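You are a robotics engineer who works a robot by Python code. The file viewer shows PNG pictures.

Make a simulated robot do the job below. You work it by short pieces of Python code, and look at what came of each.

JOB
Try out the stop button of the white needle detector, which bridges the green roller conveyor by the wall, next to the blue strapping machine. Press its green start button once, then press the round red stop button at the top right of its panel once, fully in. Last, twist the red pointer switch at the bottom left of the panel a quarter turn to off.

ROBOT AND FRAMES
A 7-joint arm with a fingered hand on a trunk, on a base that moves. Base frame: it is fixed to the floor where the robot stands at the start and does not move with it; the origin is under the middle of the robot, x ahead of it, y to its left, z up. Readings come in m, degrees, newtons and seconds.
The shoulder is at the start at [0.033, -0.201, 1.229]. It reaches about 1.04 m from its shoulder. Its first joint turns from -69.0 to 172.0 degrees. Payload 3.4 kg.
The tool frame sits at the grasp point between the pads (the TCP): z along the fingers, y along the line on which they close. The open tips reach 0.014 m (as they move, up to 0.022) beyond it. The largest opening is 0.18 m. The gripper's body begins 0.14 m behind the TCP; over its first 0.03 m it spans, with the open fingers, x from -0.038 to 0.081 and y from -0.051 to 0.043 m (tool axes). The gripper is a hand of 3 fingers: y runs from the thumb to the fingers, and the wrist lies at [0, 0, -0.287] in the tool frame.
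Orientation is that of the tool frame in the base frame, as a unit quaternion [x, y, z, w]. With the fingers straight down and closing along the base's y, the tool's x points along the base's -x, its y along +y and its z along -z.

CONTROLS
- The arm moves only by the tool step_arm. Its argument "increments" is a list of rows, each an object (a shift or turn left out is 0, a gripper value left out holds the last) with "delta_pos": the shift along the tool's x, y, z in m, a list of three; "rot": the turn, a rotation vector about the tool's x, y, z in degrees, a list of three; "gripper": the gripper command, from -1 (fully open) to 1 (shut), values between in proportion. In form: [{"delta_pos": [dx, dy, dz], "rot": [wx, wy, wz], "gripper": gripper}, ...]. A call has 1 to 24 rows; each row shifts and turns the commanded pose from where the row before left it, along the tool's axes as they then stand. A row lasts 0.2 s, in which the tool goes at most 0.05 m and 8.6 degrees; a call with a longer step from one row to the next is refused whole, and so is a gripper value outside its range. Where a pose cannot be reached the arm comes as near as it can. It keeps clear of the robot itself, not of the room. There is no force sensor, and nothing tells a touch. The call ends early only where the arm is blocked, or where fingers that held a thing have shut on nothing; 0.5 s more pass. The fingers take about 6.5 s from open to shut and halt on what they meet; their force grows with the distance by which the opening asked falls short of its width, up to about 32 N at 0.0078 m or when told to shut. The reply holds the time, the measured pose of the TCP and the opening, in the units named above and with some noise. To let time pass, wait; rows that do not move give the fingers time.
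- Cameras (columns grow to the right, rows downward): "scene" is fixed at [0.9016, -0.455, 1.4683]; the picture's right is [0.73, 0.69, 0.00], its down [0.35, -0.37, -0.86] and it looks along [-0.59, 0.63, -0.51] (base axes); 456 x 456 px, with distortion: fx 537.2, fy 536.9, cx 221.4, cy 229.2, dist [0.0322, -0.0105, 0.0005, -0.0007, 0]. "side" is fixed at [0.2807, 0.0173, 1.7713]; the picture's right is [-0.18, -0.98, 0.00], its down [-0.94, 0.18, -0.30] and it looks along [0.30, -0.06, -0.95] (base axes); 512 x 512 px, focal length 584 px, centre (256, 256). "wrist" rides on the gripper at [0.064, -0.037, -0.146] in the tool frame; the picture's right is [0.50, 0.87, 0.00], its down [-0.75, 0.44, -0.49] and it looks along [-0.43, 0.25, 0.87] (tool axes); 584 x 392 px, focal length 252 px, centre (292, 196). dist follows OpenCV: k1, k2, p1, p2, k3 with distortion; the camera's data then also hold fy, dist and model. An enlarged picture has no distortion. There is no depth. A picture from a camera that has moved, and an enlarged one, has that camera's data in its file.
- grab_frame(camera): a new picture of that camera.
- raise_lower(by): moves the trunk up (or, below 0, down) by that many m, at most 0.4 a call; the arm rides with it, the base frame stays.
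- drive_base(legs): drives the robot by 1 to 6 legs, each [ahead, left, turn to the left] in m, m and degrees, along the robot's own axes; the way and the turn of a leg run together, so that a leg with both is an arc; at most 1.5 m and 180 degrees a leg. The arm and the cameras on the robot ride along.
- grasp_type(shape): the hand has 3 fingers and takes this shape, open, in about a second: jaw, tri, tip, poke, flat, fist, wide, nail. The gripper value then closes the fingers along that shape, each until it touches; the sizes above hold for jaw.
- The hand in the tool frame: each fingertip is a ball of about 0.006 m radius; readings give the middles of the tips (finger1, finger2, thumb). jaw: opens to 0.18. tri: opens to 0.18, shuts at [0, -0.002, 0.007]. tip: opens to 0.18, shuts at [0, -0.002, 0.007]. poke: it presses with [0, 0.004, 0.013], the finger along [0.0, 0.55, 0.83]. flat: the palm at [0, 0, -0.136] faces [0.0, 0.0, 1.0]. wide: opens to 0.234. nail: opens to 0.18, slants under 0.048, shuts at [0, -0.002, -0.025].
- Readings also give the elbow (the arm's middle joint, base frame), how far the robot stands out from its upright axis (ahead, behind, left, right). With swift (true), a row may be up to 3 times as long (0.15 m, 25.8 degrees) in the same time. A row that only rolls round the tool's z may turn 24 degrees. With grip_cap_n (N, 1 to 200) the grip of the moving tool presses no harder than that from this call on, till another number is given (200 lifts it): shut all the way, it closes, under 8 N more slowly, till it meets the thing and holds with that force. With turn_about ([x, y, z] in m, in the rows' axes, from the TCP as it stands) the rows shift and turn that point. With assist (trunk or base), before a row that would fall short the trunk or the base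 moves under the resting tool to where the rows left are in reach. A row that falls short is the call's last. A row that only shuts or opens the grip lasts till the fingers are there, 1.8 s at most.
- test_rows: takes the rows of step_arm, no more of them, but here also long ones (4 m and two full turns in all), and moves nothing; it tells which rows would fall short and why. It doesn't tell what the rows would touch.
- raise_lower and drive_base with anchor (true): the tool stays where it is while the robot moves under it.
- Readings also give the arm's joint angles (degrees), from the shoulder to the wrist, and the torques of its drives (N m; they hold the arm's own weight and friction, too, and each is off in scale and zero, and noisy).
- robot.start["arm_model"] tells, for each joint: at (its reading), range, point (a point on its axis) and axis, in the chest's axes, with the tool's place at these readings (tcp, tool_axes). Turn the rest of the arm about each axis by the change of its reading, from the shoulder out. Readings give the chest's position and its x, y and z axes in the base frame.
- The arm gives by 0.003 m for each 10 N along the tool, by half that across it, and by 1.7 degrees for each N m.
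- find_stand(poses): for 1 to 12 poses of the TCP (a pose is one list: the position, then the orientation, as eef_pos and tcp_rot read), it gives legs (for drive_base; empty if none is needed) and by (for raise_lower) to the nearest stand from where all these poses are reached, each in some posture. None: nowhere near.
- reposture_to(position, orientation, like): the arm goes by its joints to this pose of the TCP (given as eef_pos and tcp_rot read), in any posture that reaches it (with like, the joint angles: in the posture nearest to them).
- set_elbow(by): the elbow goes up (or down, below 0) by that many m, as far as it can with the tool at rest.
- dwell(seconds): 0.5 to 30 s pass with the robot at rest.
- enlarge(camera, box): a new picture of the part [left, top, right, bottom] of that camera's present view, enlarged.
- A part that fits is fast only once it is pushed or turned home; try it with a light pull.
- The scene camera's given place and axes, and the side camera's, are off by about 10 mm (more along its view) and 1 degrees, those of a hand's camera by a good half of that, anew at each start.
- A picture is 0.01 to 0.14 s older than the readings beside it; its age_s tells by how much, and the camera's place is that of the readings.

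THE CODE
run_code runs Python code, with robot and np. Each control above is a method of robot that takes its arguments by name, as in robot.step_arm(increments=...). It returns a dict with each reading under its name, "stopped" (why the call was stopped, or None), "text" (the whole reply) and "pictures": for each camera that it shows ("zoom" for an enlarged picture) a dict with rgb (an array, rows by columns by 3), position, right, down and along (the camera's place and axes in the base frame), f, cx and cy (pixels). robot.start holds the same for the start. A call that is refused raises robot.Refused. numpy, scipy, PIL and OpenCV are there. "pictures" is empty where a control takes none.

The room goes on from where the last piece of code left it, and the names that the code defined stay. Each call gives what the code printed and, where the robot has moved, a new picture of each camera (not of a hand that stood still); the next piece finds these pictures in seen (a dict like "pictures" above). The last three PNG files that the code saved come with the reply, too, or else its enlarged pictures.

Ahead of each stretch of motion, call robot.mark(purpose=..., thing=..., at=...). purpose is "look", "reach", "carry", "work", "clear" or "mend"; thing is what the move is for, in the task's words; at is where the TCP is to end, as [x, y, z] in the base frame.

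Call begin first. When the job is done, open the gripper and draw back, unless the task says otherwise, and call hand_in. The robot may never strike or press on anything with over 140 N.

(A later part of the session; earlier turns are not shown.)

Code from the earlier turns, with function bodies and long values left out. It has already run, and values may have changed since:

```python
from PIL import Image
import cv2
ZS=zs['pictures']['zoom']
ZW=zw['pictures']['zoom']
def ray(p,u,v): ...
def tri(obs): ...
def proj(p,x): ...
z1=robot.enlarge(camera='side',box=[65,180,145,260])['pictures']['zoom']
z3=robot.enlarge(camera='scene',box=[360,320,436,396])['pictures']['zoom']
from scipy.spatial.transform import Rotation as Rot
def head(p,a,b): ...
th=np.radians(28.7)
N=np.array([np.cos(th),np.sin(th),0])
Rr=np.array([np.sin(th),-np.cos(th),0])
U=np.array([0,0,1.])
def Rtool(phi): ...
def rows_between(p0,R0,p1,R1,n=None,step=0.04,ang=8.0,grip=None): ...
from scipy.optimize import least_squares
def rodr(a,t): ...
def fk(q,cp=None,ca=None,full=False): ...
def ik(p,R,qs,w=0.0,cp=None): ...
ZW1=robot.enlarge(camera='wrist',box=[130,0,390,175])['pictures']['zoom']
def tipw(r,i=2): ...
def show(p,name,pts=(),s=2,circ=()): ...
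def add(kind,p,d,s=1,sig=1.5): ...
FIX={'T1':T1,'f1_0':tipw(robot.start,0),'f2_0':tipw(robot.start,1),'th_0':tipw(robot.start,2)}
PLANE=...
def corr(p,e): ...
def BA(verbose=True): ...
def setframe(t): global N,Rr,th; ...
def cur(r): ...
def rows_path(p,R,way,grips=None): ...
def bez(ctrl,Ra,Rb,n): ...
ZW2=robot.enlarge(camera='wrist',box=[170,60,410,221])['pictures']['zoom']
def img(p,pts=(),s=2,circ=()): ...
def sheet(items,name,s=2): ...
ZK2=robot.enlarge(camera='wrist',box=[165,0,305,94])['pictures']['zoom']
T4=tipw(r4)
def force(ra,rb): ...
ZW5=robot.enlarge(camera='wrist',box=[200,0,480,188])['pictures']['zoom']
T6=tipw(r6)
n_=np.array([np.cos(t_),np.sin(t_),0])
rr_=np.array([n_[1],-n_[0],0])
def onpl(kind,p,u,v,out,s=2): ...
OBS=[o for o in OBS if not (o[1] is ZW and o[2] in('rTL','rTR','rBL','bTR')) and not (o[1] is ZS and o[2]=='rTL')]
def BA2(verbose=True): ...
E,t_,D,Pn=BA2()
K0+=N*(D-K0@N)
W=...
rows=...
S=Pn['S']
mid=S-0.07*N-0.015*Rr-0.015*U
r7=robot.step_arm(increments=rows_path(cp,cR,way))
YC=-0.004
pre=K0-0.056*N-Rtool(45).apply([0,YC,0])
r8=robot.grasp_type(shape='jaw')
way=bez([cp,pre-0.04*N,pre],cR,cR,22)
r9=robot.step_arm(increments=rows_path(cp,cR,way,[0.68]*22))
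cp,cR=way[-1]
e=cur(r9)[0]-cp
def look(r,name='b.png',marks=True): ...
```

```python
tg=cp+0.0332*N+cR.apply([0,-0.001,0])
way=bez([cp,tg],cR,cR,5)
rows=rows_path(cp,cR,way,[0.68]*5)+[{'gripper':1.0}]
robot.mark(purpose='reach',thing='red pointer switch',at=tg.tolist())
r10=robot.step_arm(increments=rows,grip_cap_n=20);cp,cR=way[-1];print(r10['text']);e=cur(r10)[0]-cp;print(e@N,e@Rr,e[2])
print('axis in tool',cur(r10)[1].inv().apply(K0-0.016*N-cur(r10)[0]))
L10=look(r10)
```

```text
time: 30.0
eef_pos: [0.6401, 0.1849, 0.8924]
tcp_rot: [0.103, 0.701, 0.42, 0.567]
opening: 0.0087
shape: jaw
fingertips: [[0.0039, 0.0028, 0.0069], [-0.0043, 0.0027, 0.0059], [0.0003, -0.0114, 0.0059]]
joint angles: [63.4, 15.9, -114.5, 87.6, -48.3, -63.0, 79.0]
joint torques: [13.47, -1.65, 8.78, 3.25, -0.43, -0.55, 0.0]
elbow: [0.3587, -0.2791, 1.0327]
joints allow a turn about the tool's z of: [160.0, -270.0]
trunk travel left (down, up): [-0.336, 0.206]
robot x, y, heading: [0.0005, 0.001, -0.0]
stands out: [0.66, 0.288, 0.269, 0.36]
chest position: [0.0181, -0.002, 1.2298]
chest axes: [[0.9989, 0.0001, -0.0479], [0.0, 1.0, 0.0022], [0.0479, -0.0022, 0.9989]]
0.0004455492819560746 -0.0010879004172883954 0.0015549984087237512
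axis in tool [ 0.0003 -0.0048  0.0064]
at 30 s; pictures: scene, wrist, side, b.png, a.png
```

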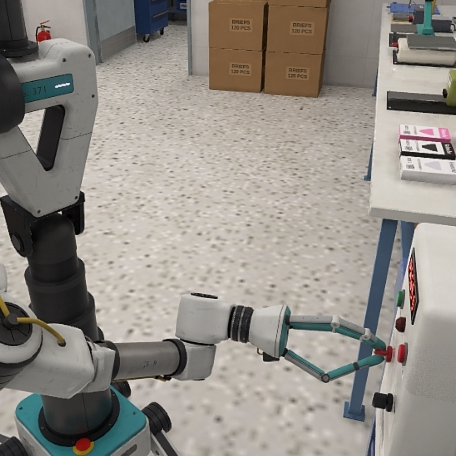

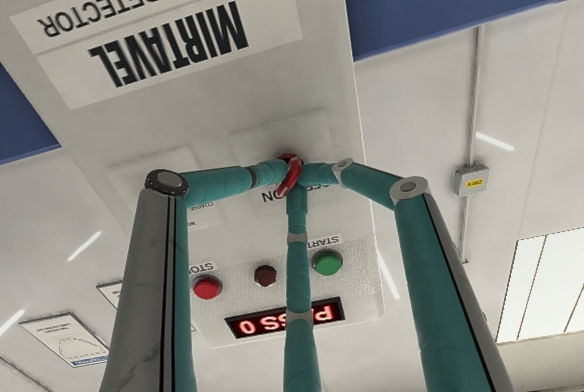

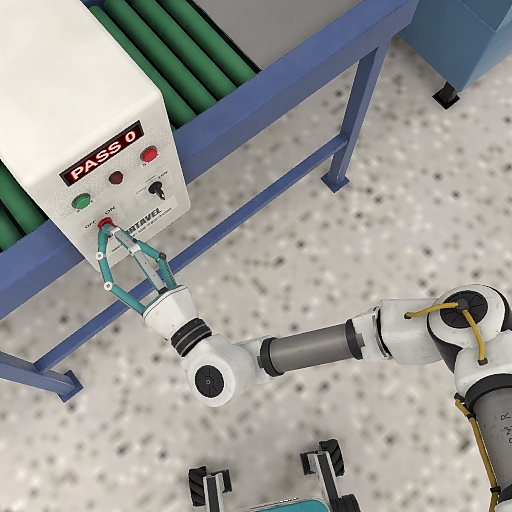

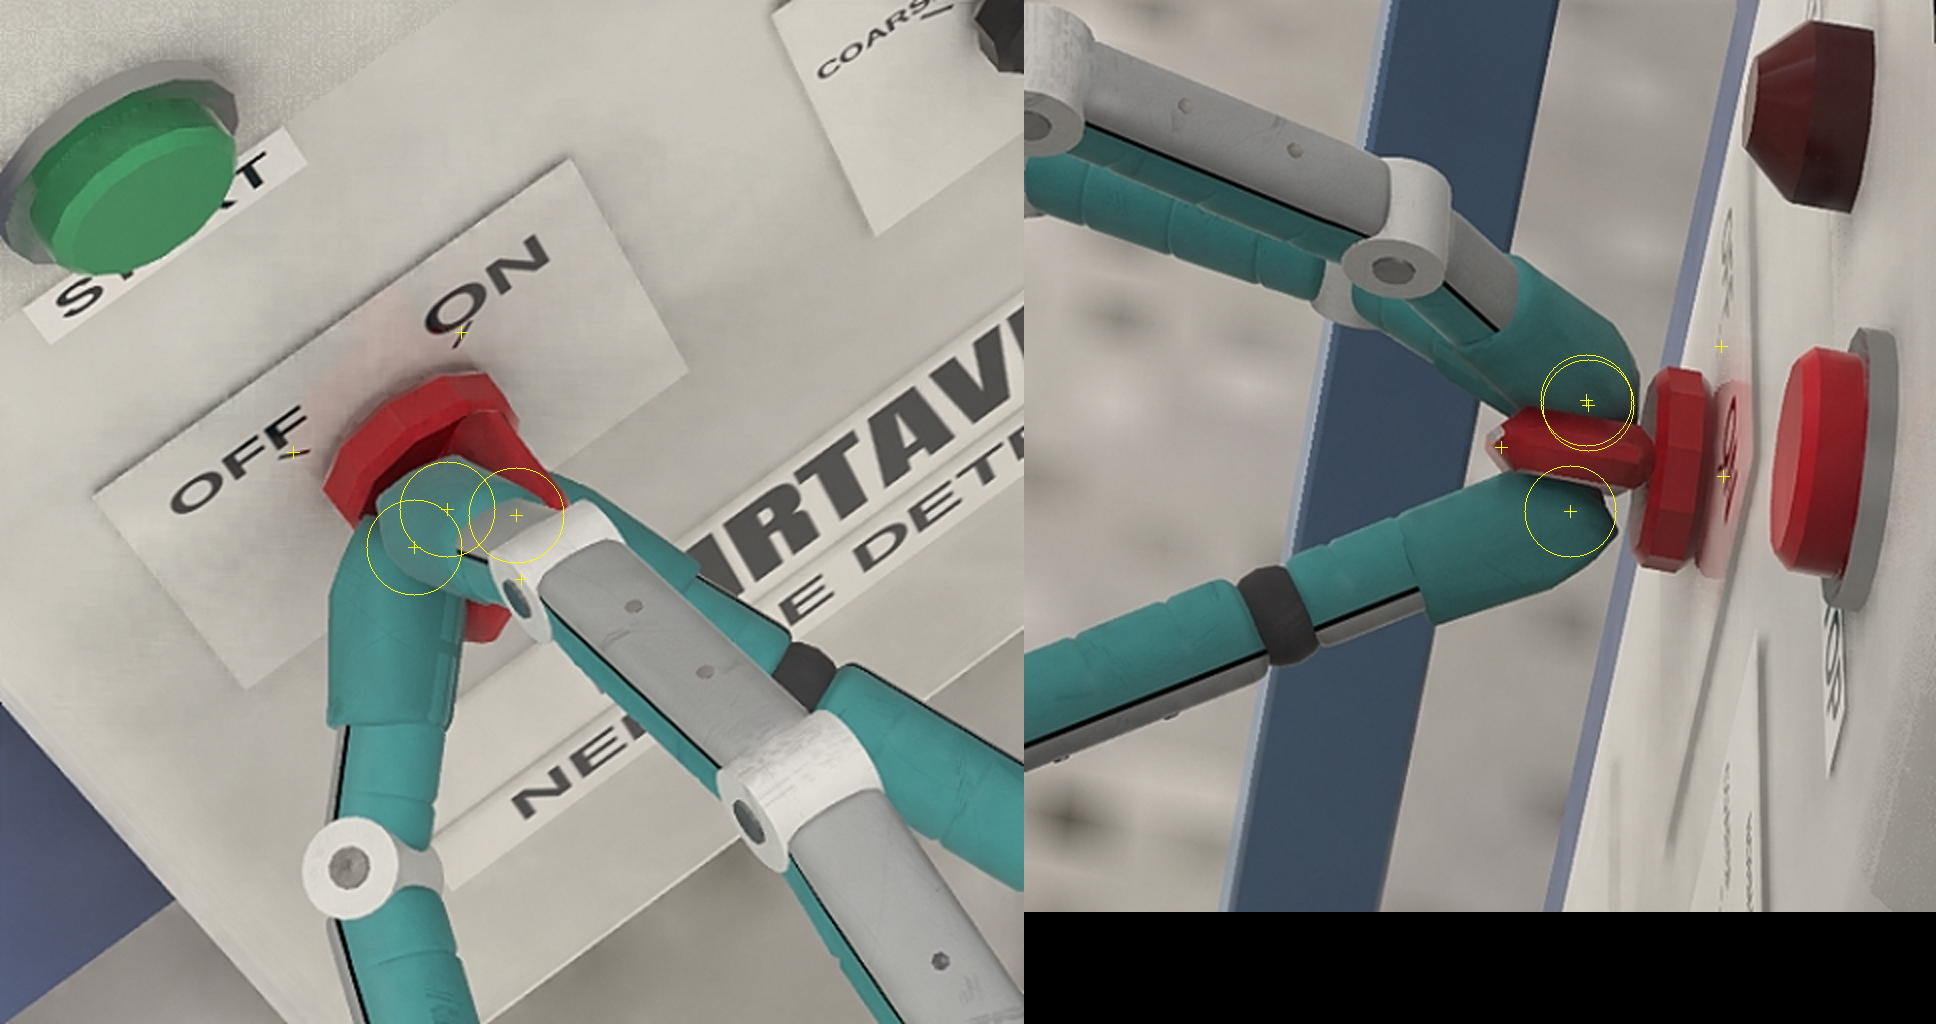

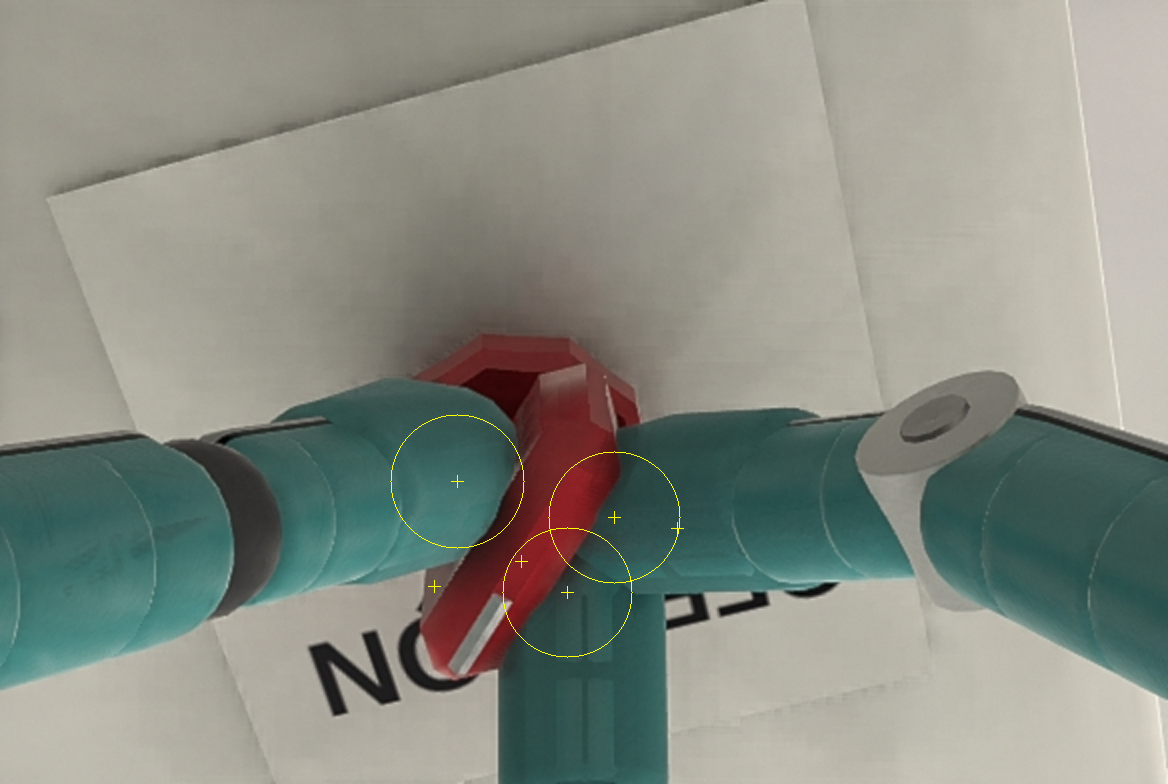

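```python
piv=np.array([0.0001,-0.0046,0.0064]);pw=cp+cR.apply(piv)
angs=np.cumsum([4,7,9,10,10,10,10,10,9,7,4])
way=[]
for a in angs:
    Rn=cR*Rot.from_euler('z',-a,degrees=True);way.append((pw-Rn.apply(piv),Rn))
rows=[{'rot':[0,0,-float(a)]} for a in [4,6,8,8,8,8,8,8,8,8,7,5,4]]
robot.mark(purpose='work',thing='red pointer switch',at=way[-1][0].tolist())
r11=robot.step_arm(increments=rows,turn_about=piv.tolist());cp,cR=way[-1];print(r11['text']);e=cur(r11)[0]-cp;print(e@N,e@Rr,e[2],np.degrees((cR.inv()*cur(r11)[1]).as_rotvec()))
print('axis in tool',cur(r11)[1].inv().apply(K0-0.016*N-cur(r11)[0]))
L11=look(r11,marks=False)
```

```text
time: 33.1
eef_pos: [0.6412, 0.1849, 0.8868]
tcp_rot: [-0.423, 0.567, -0.105, 0.699]
opening: 0.0086
shape: jaw
fingertips: [[0.0029, 0.0031, 0.0066], [-0.0043, 0.0027, 0.0059], [0.0003, -0.0114, 0.0059]]
joint angles: [70.2, 12.7, -124.8, 87.3, -43.6, -68.6, -4.3]
joint torques: [14.07, -3.71, 10.31, 3.36, -1.46, -0.35, -0.09]
elbow: [0.3799, -0.2596, 1.0673]
joints allow a turn about the tool's z of: [240.0, -180.0]
trunk travel left (down, up): [-0.336, 0.206]
robot x, y, heading: [0.0005, 0.001, -0.0]
stands out: [0.661, 0.288, 0.269, 0.344]
chest position: [0.0179, -0.0036, 1.2283]
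chest axes: [[0.9988, 0.0001, -0.0488], [0.0001, 1.0, 0.0029], [0.0488, -0.0029, 0.9988]]
0.0014134283656025723 -0.00042378404534918184 0.002460380795640038 [ 0.1016  0.1664 -0.2668]
axis in tool [ 0.0005 -0.0032  0.0054]
at 33 s; pictures: scene, wrist, side, b.png, a.png
```

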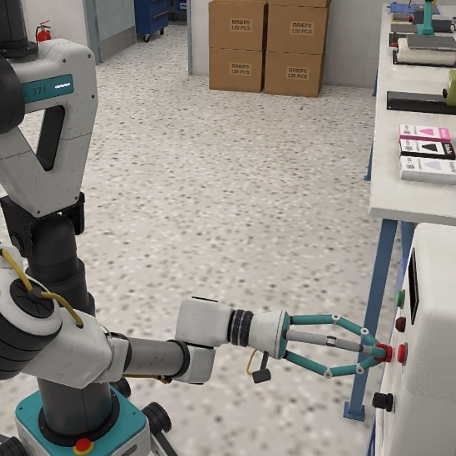

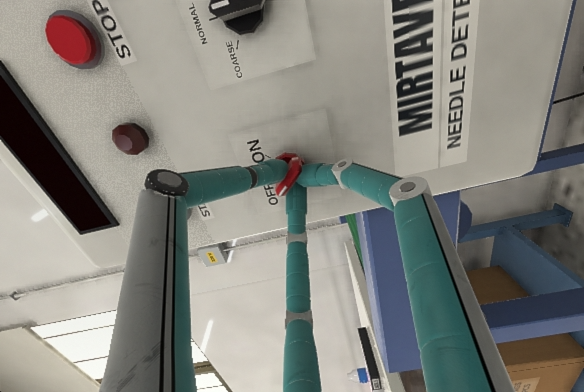

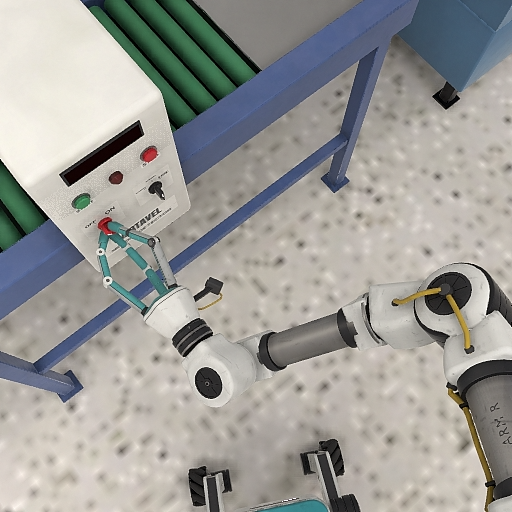

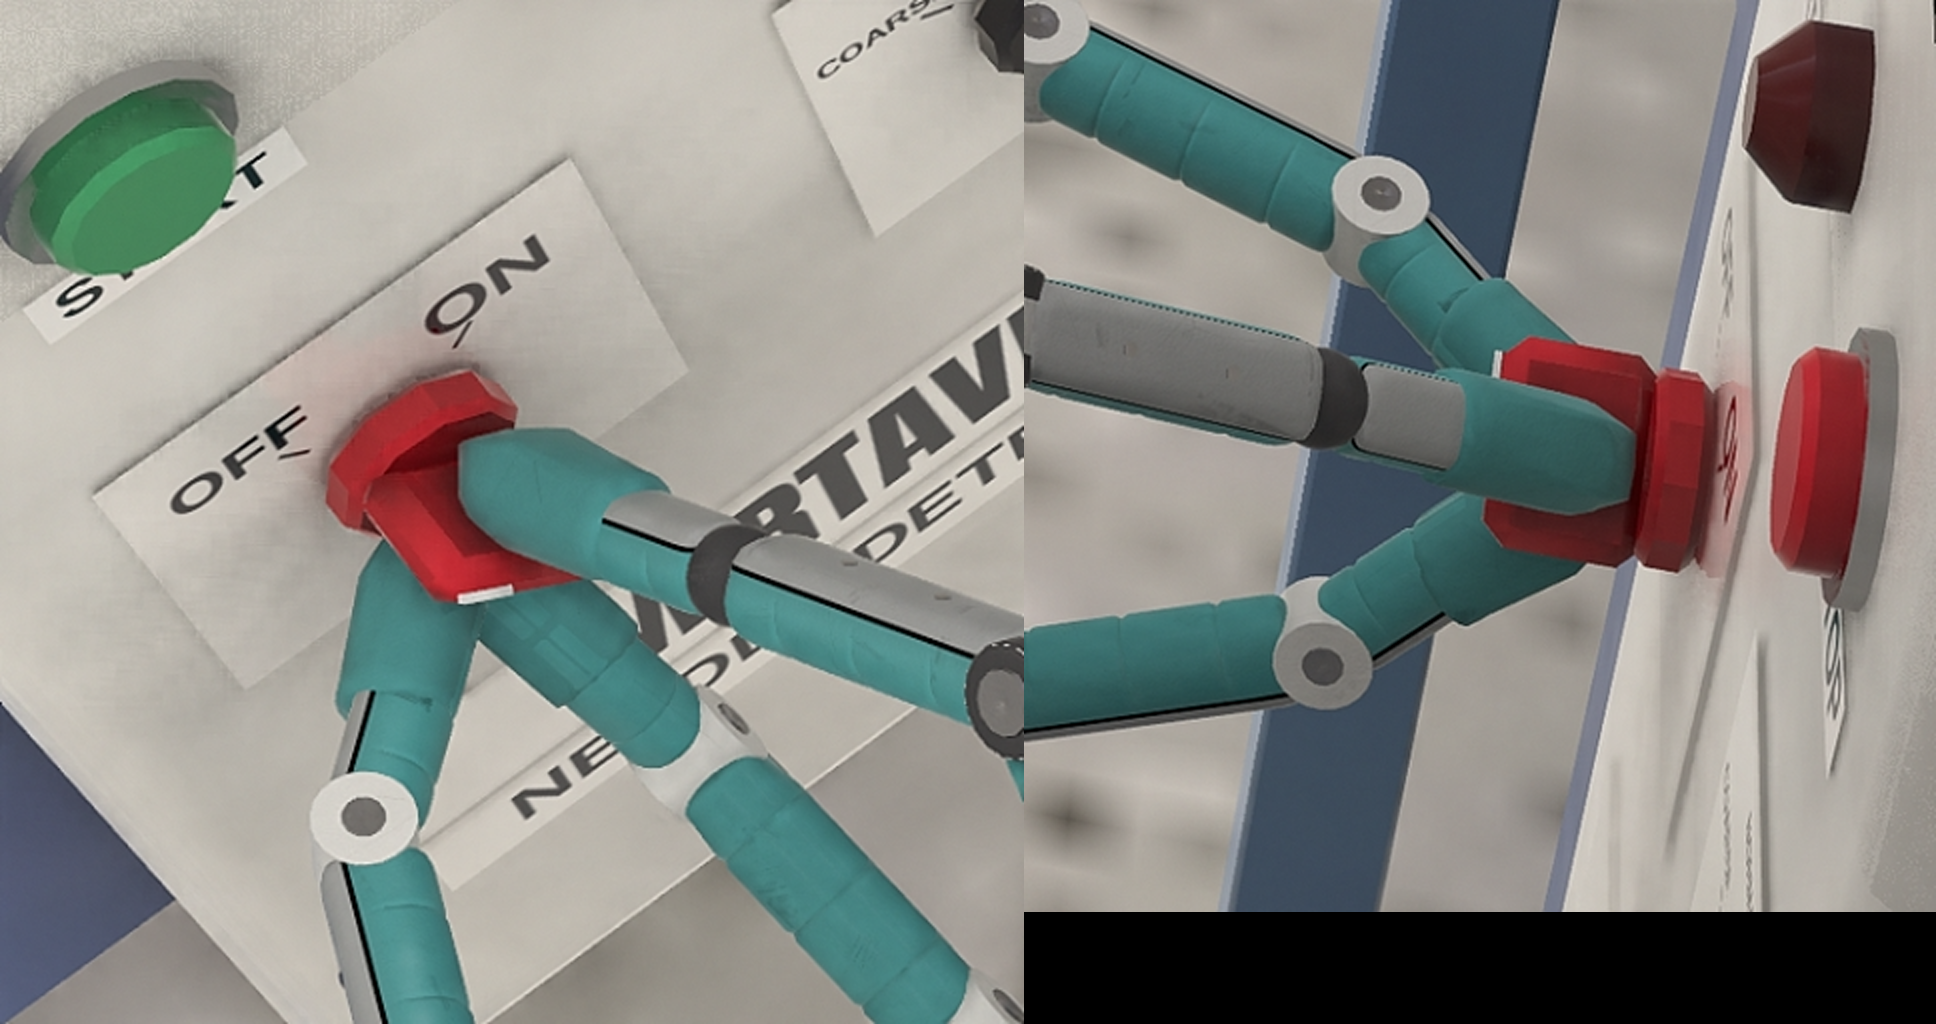

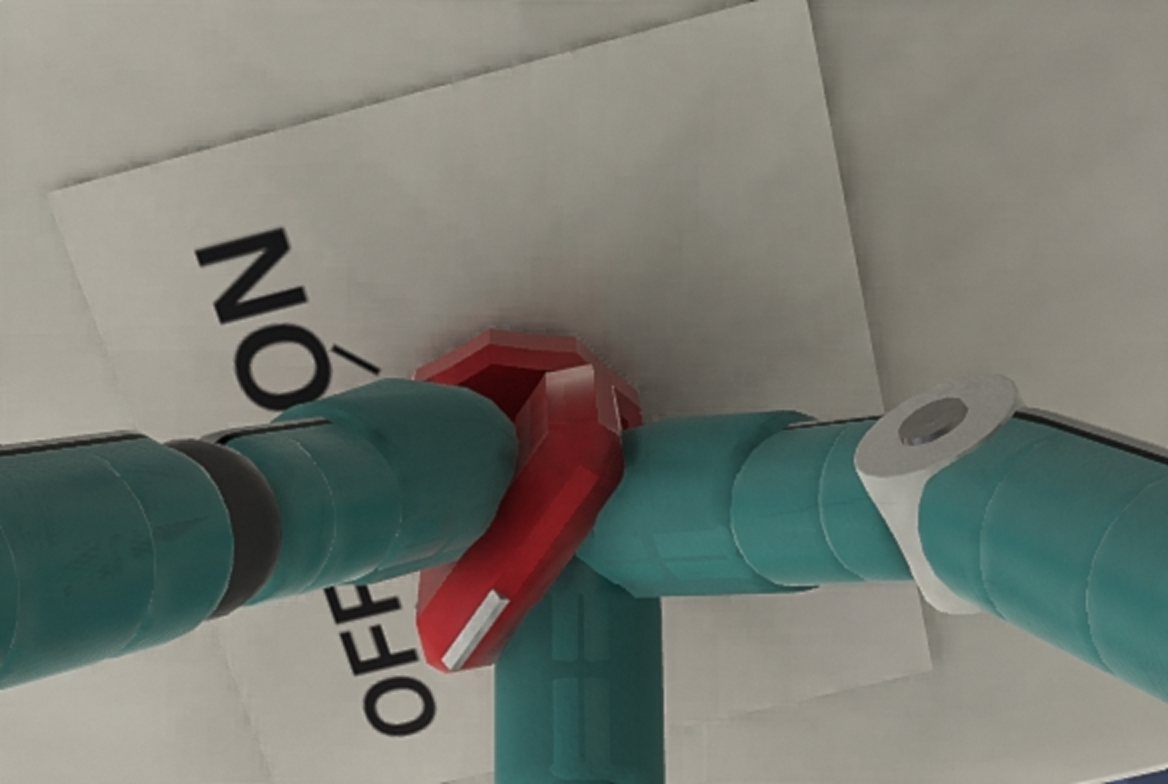

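```python
Rn=cR*Rot.from_euler('z',-3,degrees=True);pn=pw-Rn.apply(piv)
robot.mark(purpose='work',thing='red pointer switch',at=pn.tolist())
r12=robot.step_arm(increments=[{'rot':[0,0,-3.0]}],turn_about=piv.tolist());cp,cR=pn,Rn;print(r12['stopped'],r12['joint torques'])
tg=cp-0.14*N
robot.mark(purpose='clear',thing='red pointer switch',at=tg.tolist())
way=bez([cp,tg],cR,cR,10)
rows=[{'gripper':0.65}]+rows_path(cp,cR,way,[0.65,0.65,0.65]+[-1]*7)
r13=robot.step_arm(increments=rows);cp,cR=way[-1];print(r13['text'])
a=robot.enlarge(camera='side',box=[50,110,200,260])['pictures']['zoom']
c=robot.enlarge(camera='wrist',box=[170,0,370,150])['pictures']['zoom']
sheet([(a,[],[])],'b.png')
# rectify the pointer top onto the panel plane
def rect(p,kind,out,half=0.035,n=560):
    pc=corr(p,E[kind]);g=np.linspace(-half,half,n);X,Y=np.meshgrid(g,-g)
    P3=K0-out*N+X[...,None]*Rr+Y[...,None]*U-pc['position'];z=P3@pc['along']
    return cv2.remap(np.ascontiguousarray(p['rgb']),(pc['cx']+pc['f']*(P3@pc['right'])/z).astype('f4'),(pc['cy']+pc['f']*(P3@pc['down'])/z).astype('f4'),cv2.INTER_CUBIC)
Image.fromarray(np.hstack([rect(c,'wrist',0.027),rect(a,'side',0.027)])).save('a.png')
```

```text
None [14.17, -3.38, 9.25, 3.7, -1.35, -0.08, -0.07]
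time: 37.4
eef_pos: [0.5159, 0.1189, 0.8859]
tcp_rot: [-0.439, 0.555, -0.123, 0.695]
opening: 0.1799
shape: jaw
fingertips: [[0.0832, 0.0486, 0.0065], [-0.084, 0.048, 0.0083], [0.0001, -0.0956, 0.0067]]
joint angles: [61.2, 25.0, -123.9, 107.2, -54.5, -77.8, -18.5]
joint torques: [10.2, -0.06, 7.32, 4.73, -0.59, -0.65, -0.05]
elbow: [0.3318, -0.3401, 1.0252]
joints allow a turn about the tool's z of: [210.0, -170.0]
trunk travel left (down, up): [-0.336, 0.206]
robot x, y, heading: [0.0005, 0.001, -0.0]
stands out: [0.563, 0.288, 0.269, 0.421]
chest position: [0.0175, -0.0034, 1.2282]
chest axes: [[0.9989, 0.0002, -0.0475], [0.0, 1.0, 0.0029], [0.0475, -0.0029, 0.9989]]
at 37 s; pictures: scene, wrist, side, b.png, a.png
```

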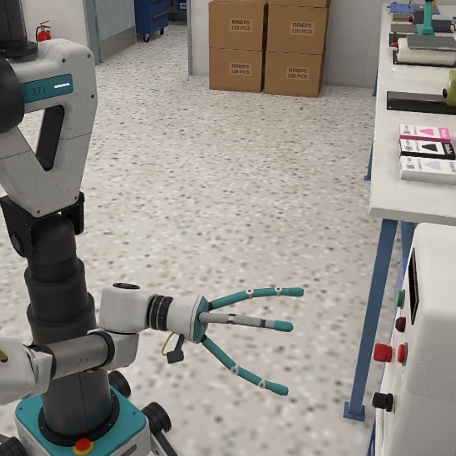

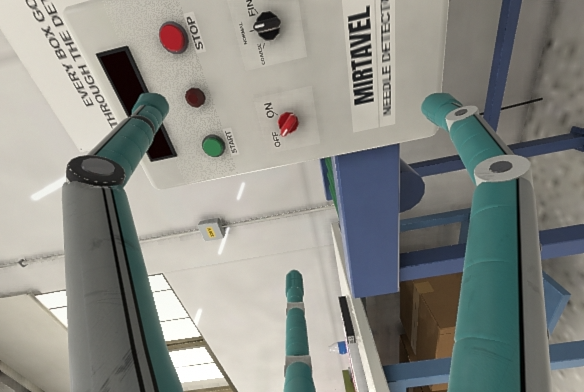

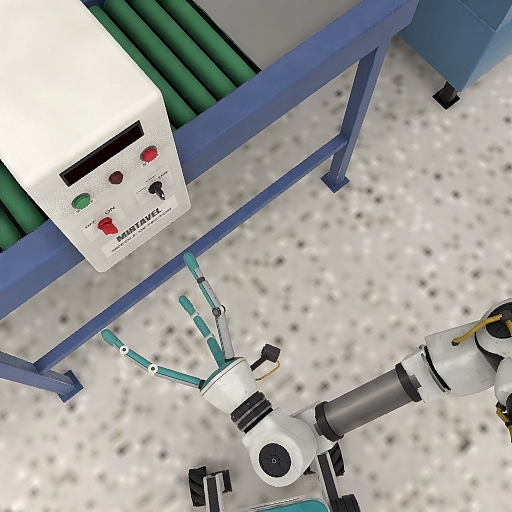

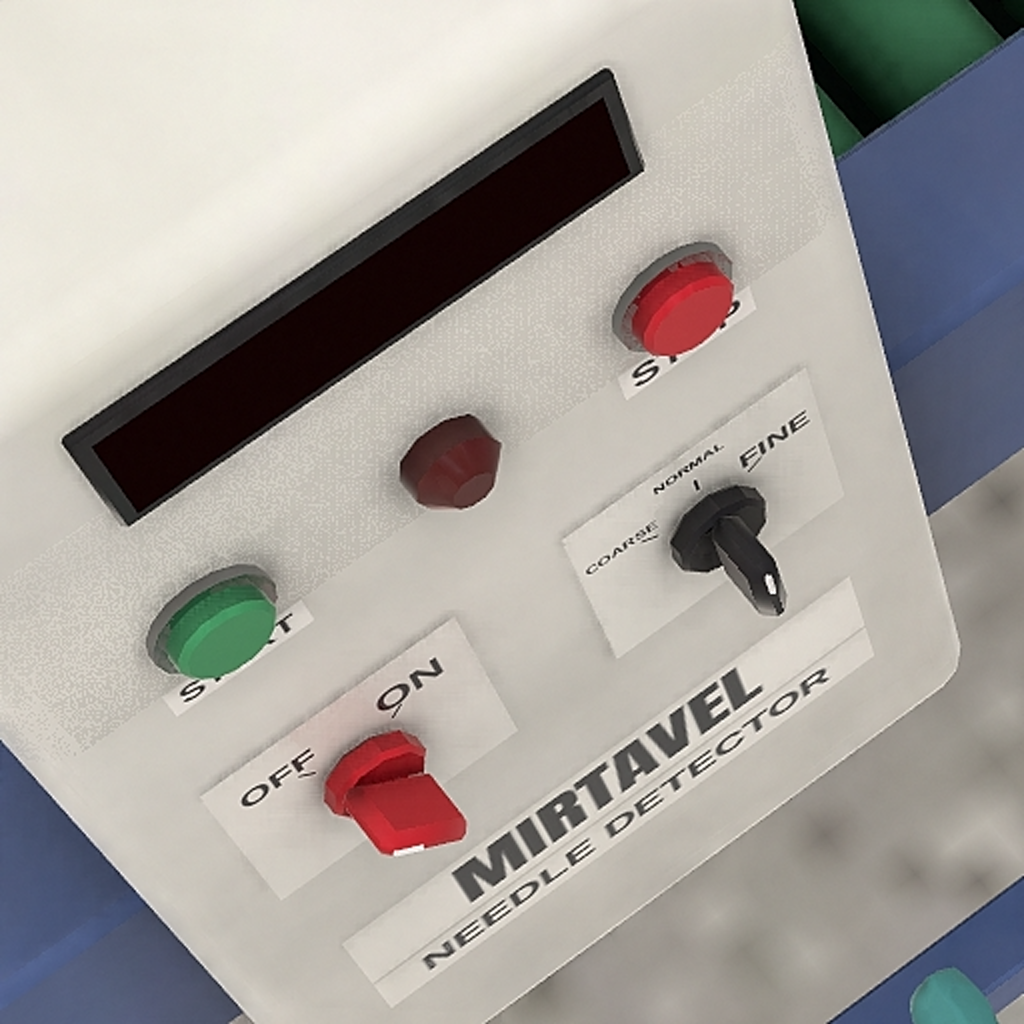

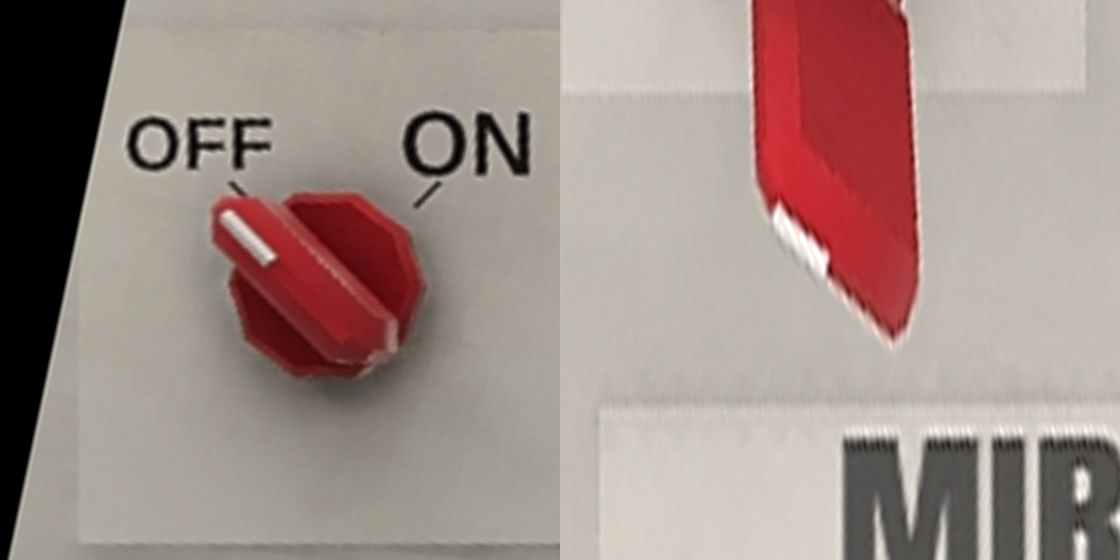

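Request:
hand_in()

```text
Handed in.
```

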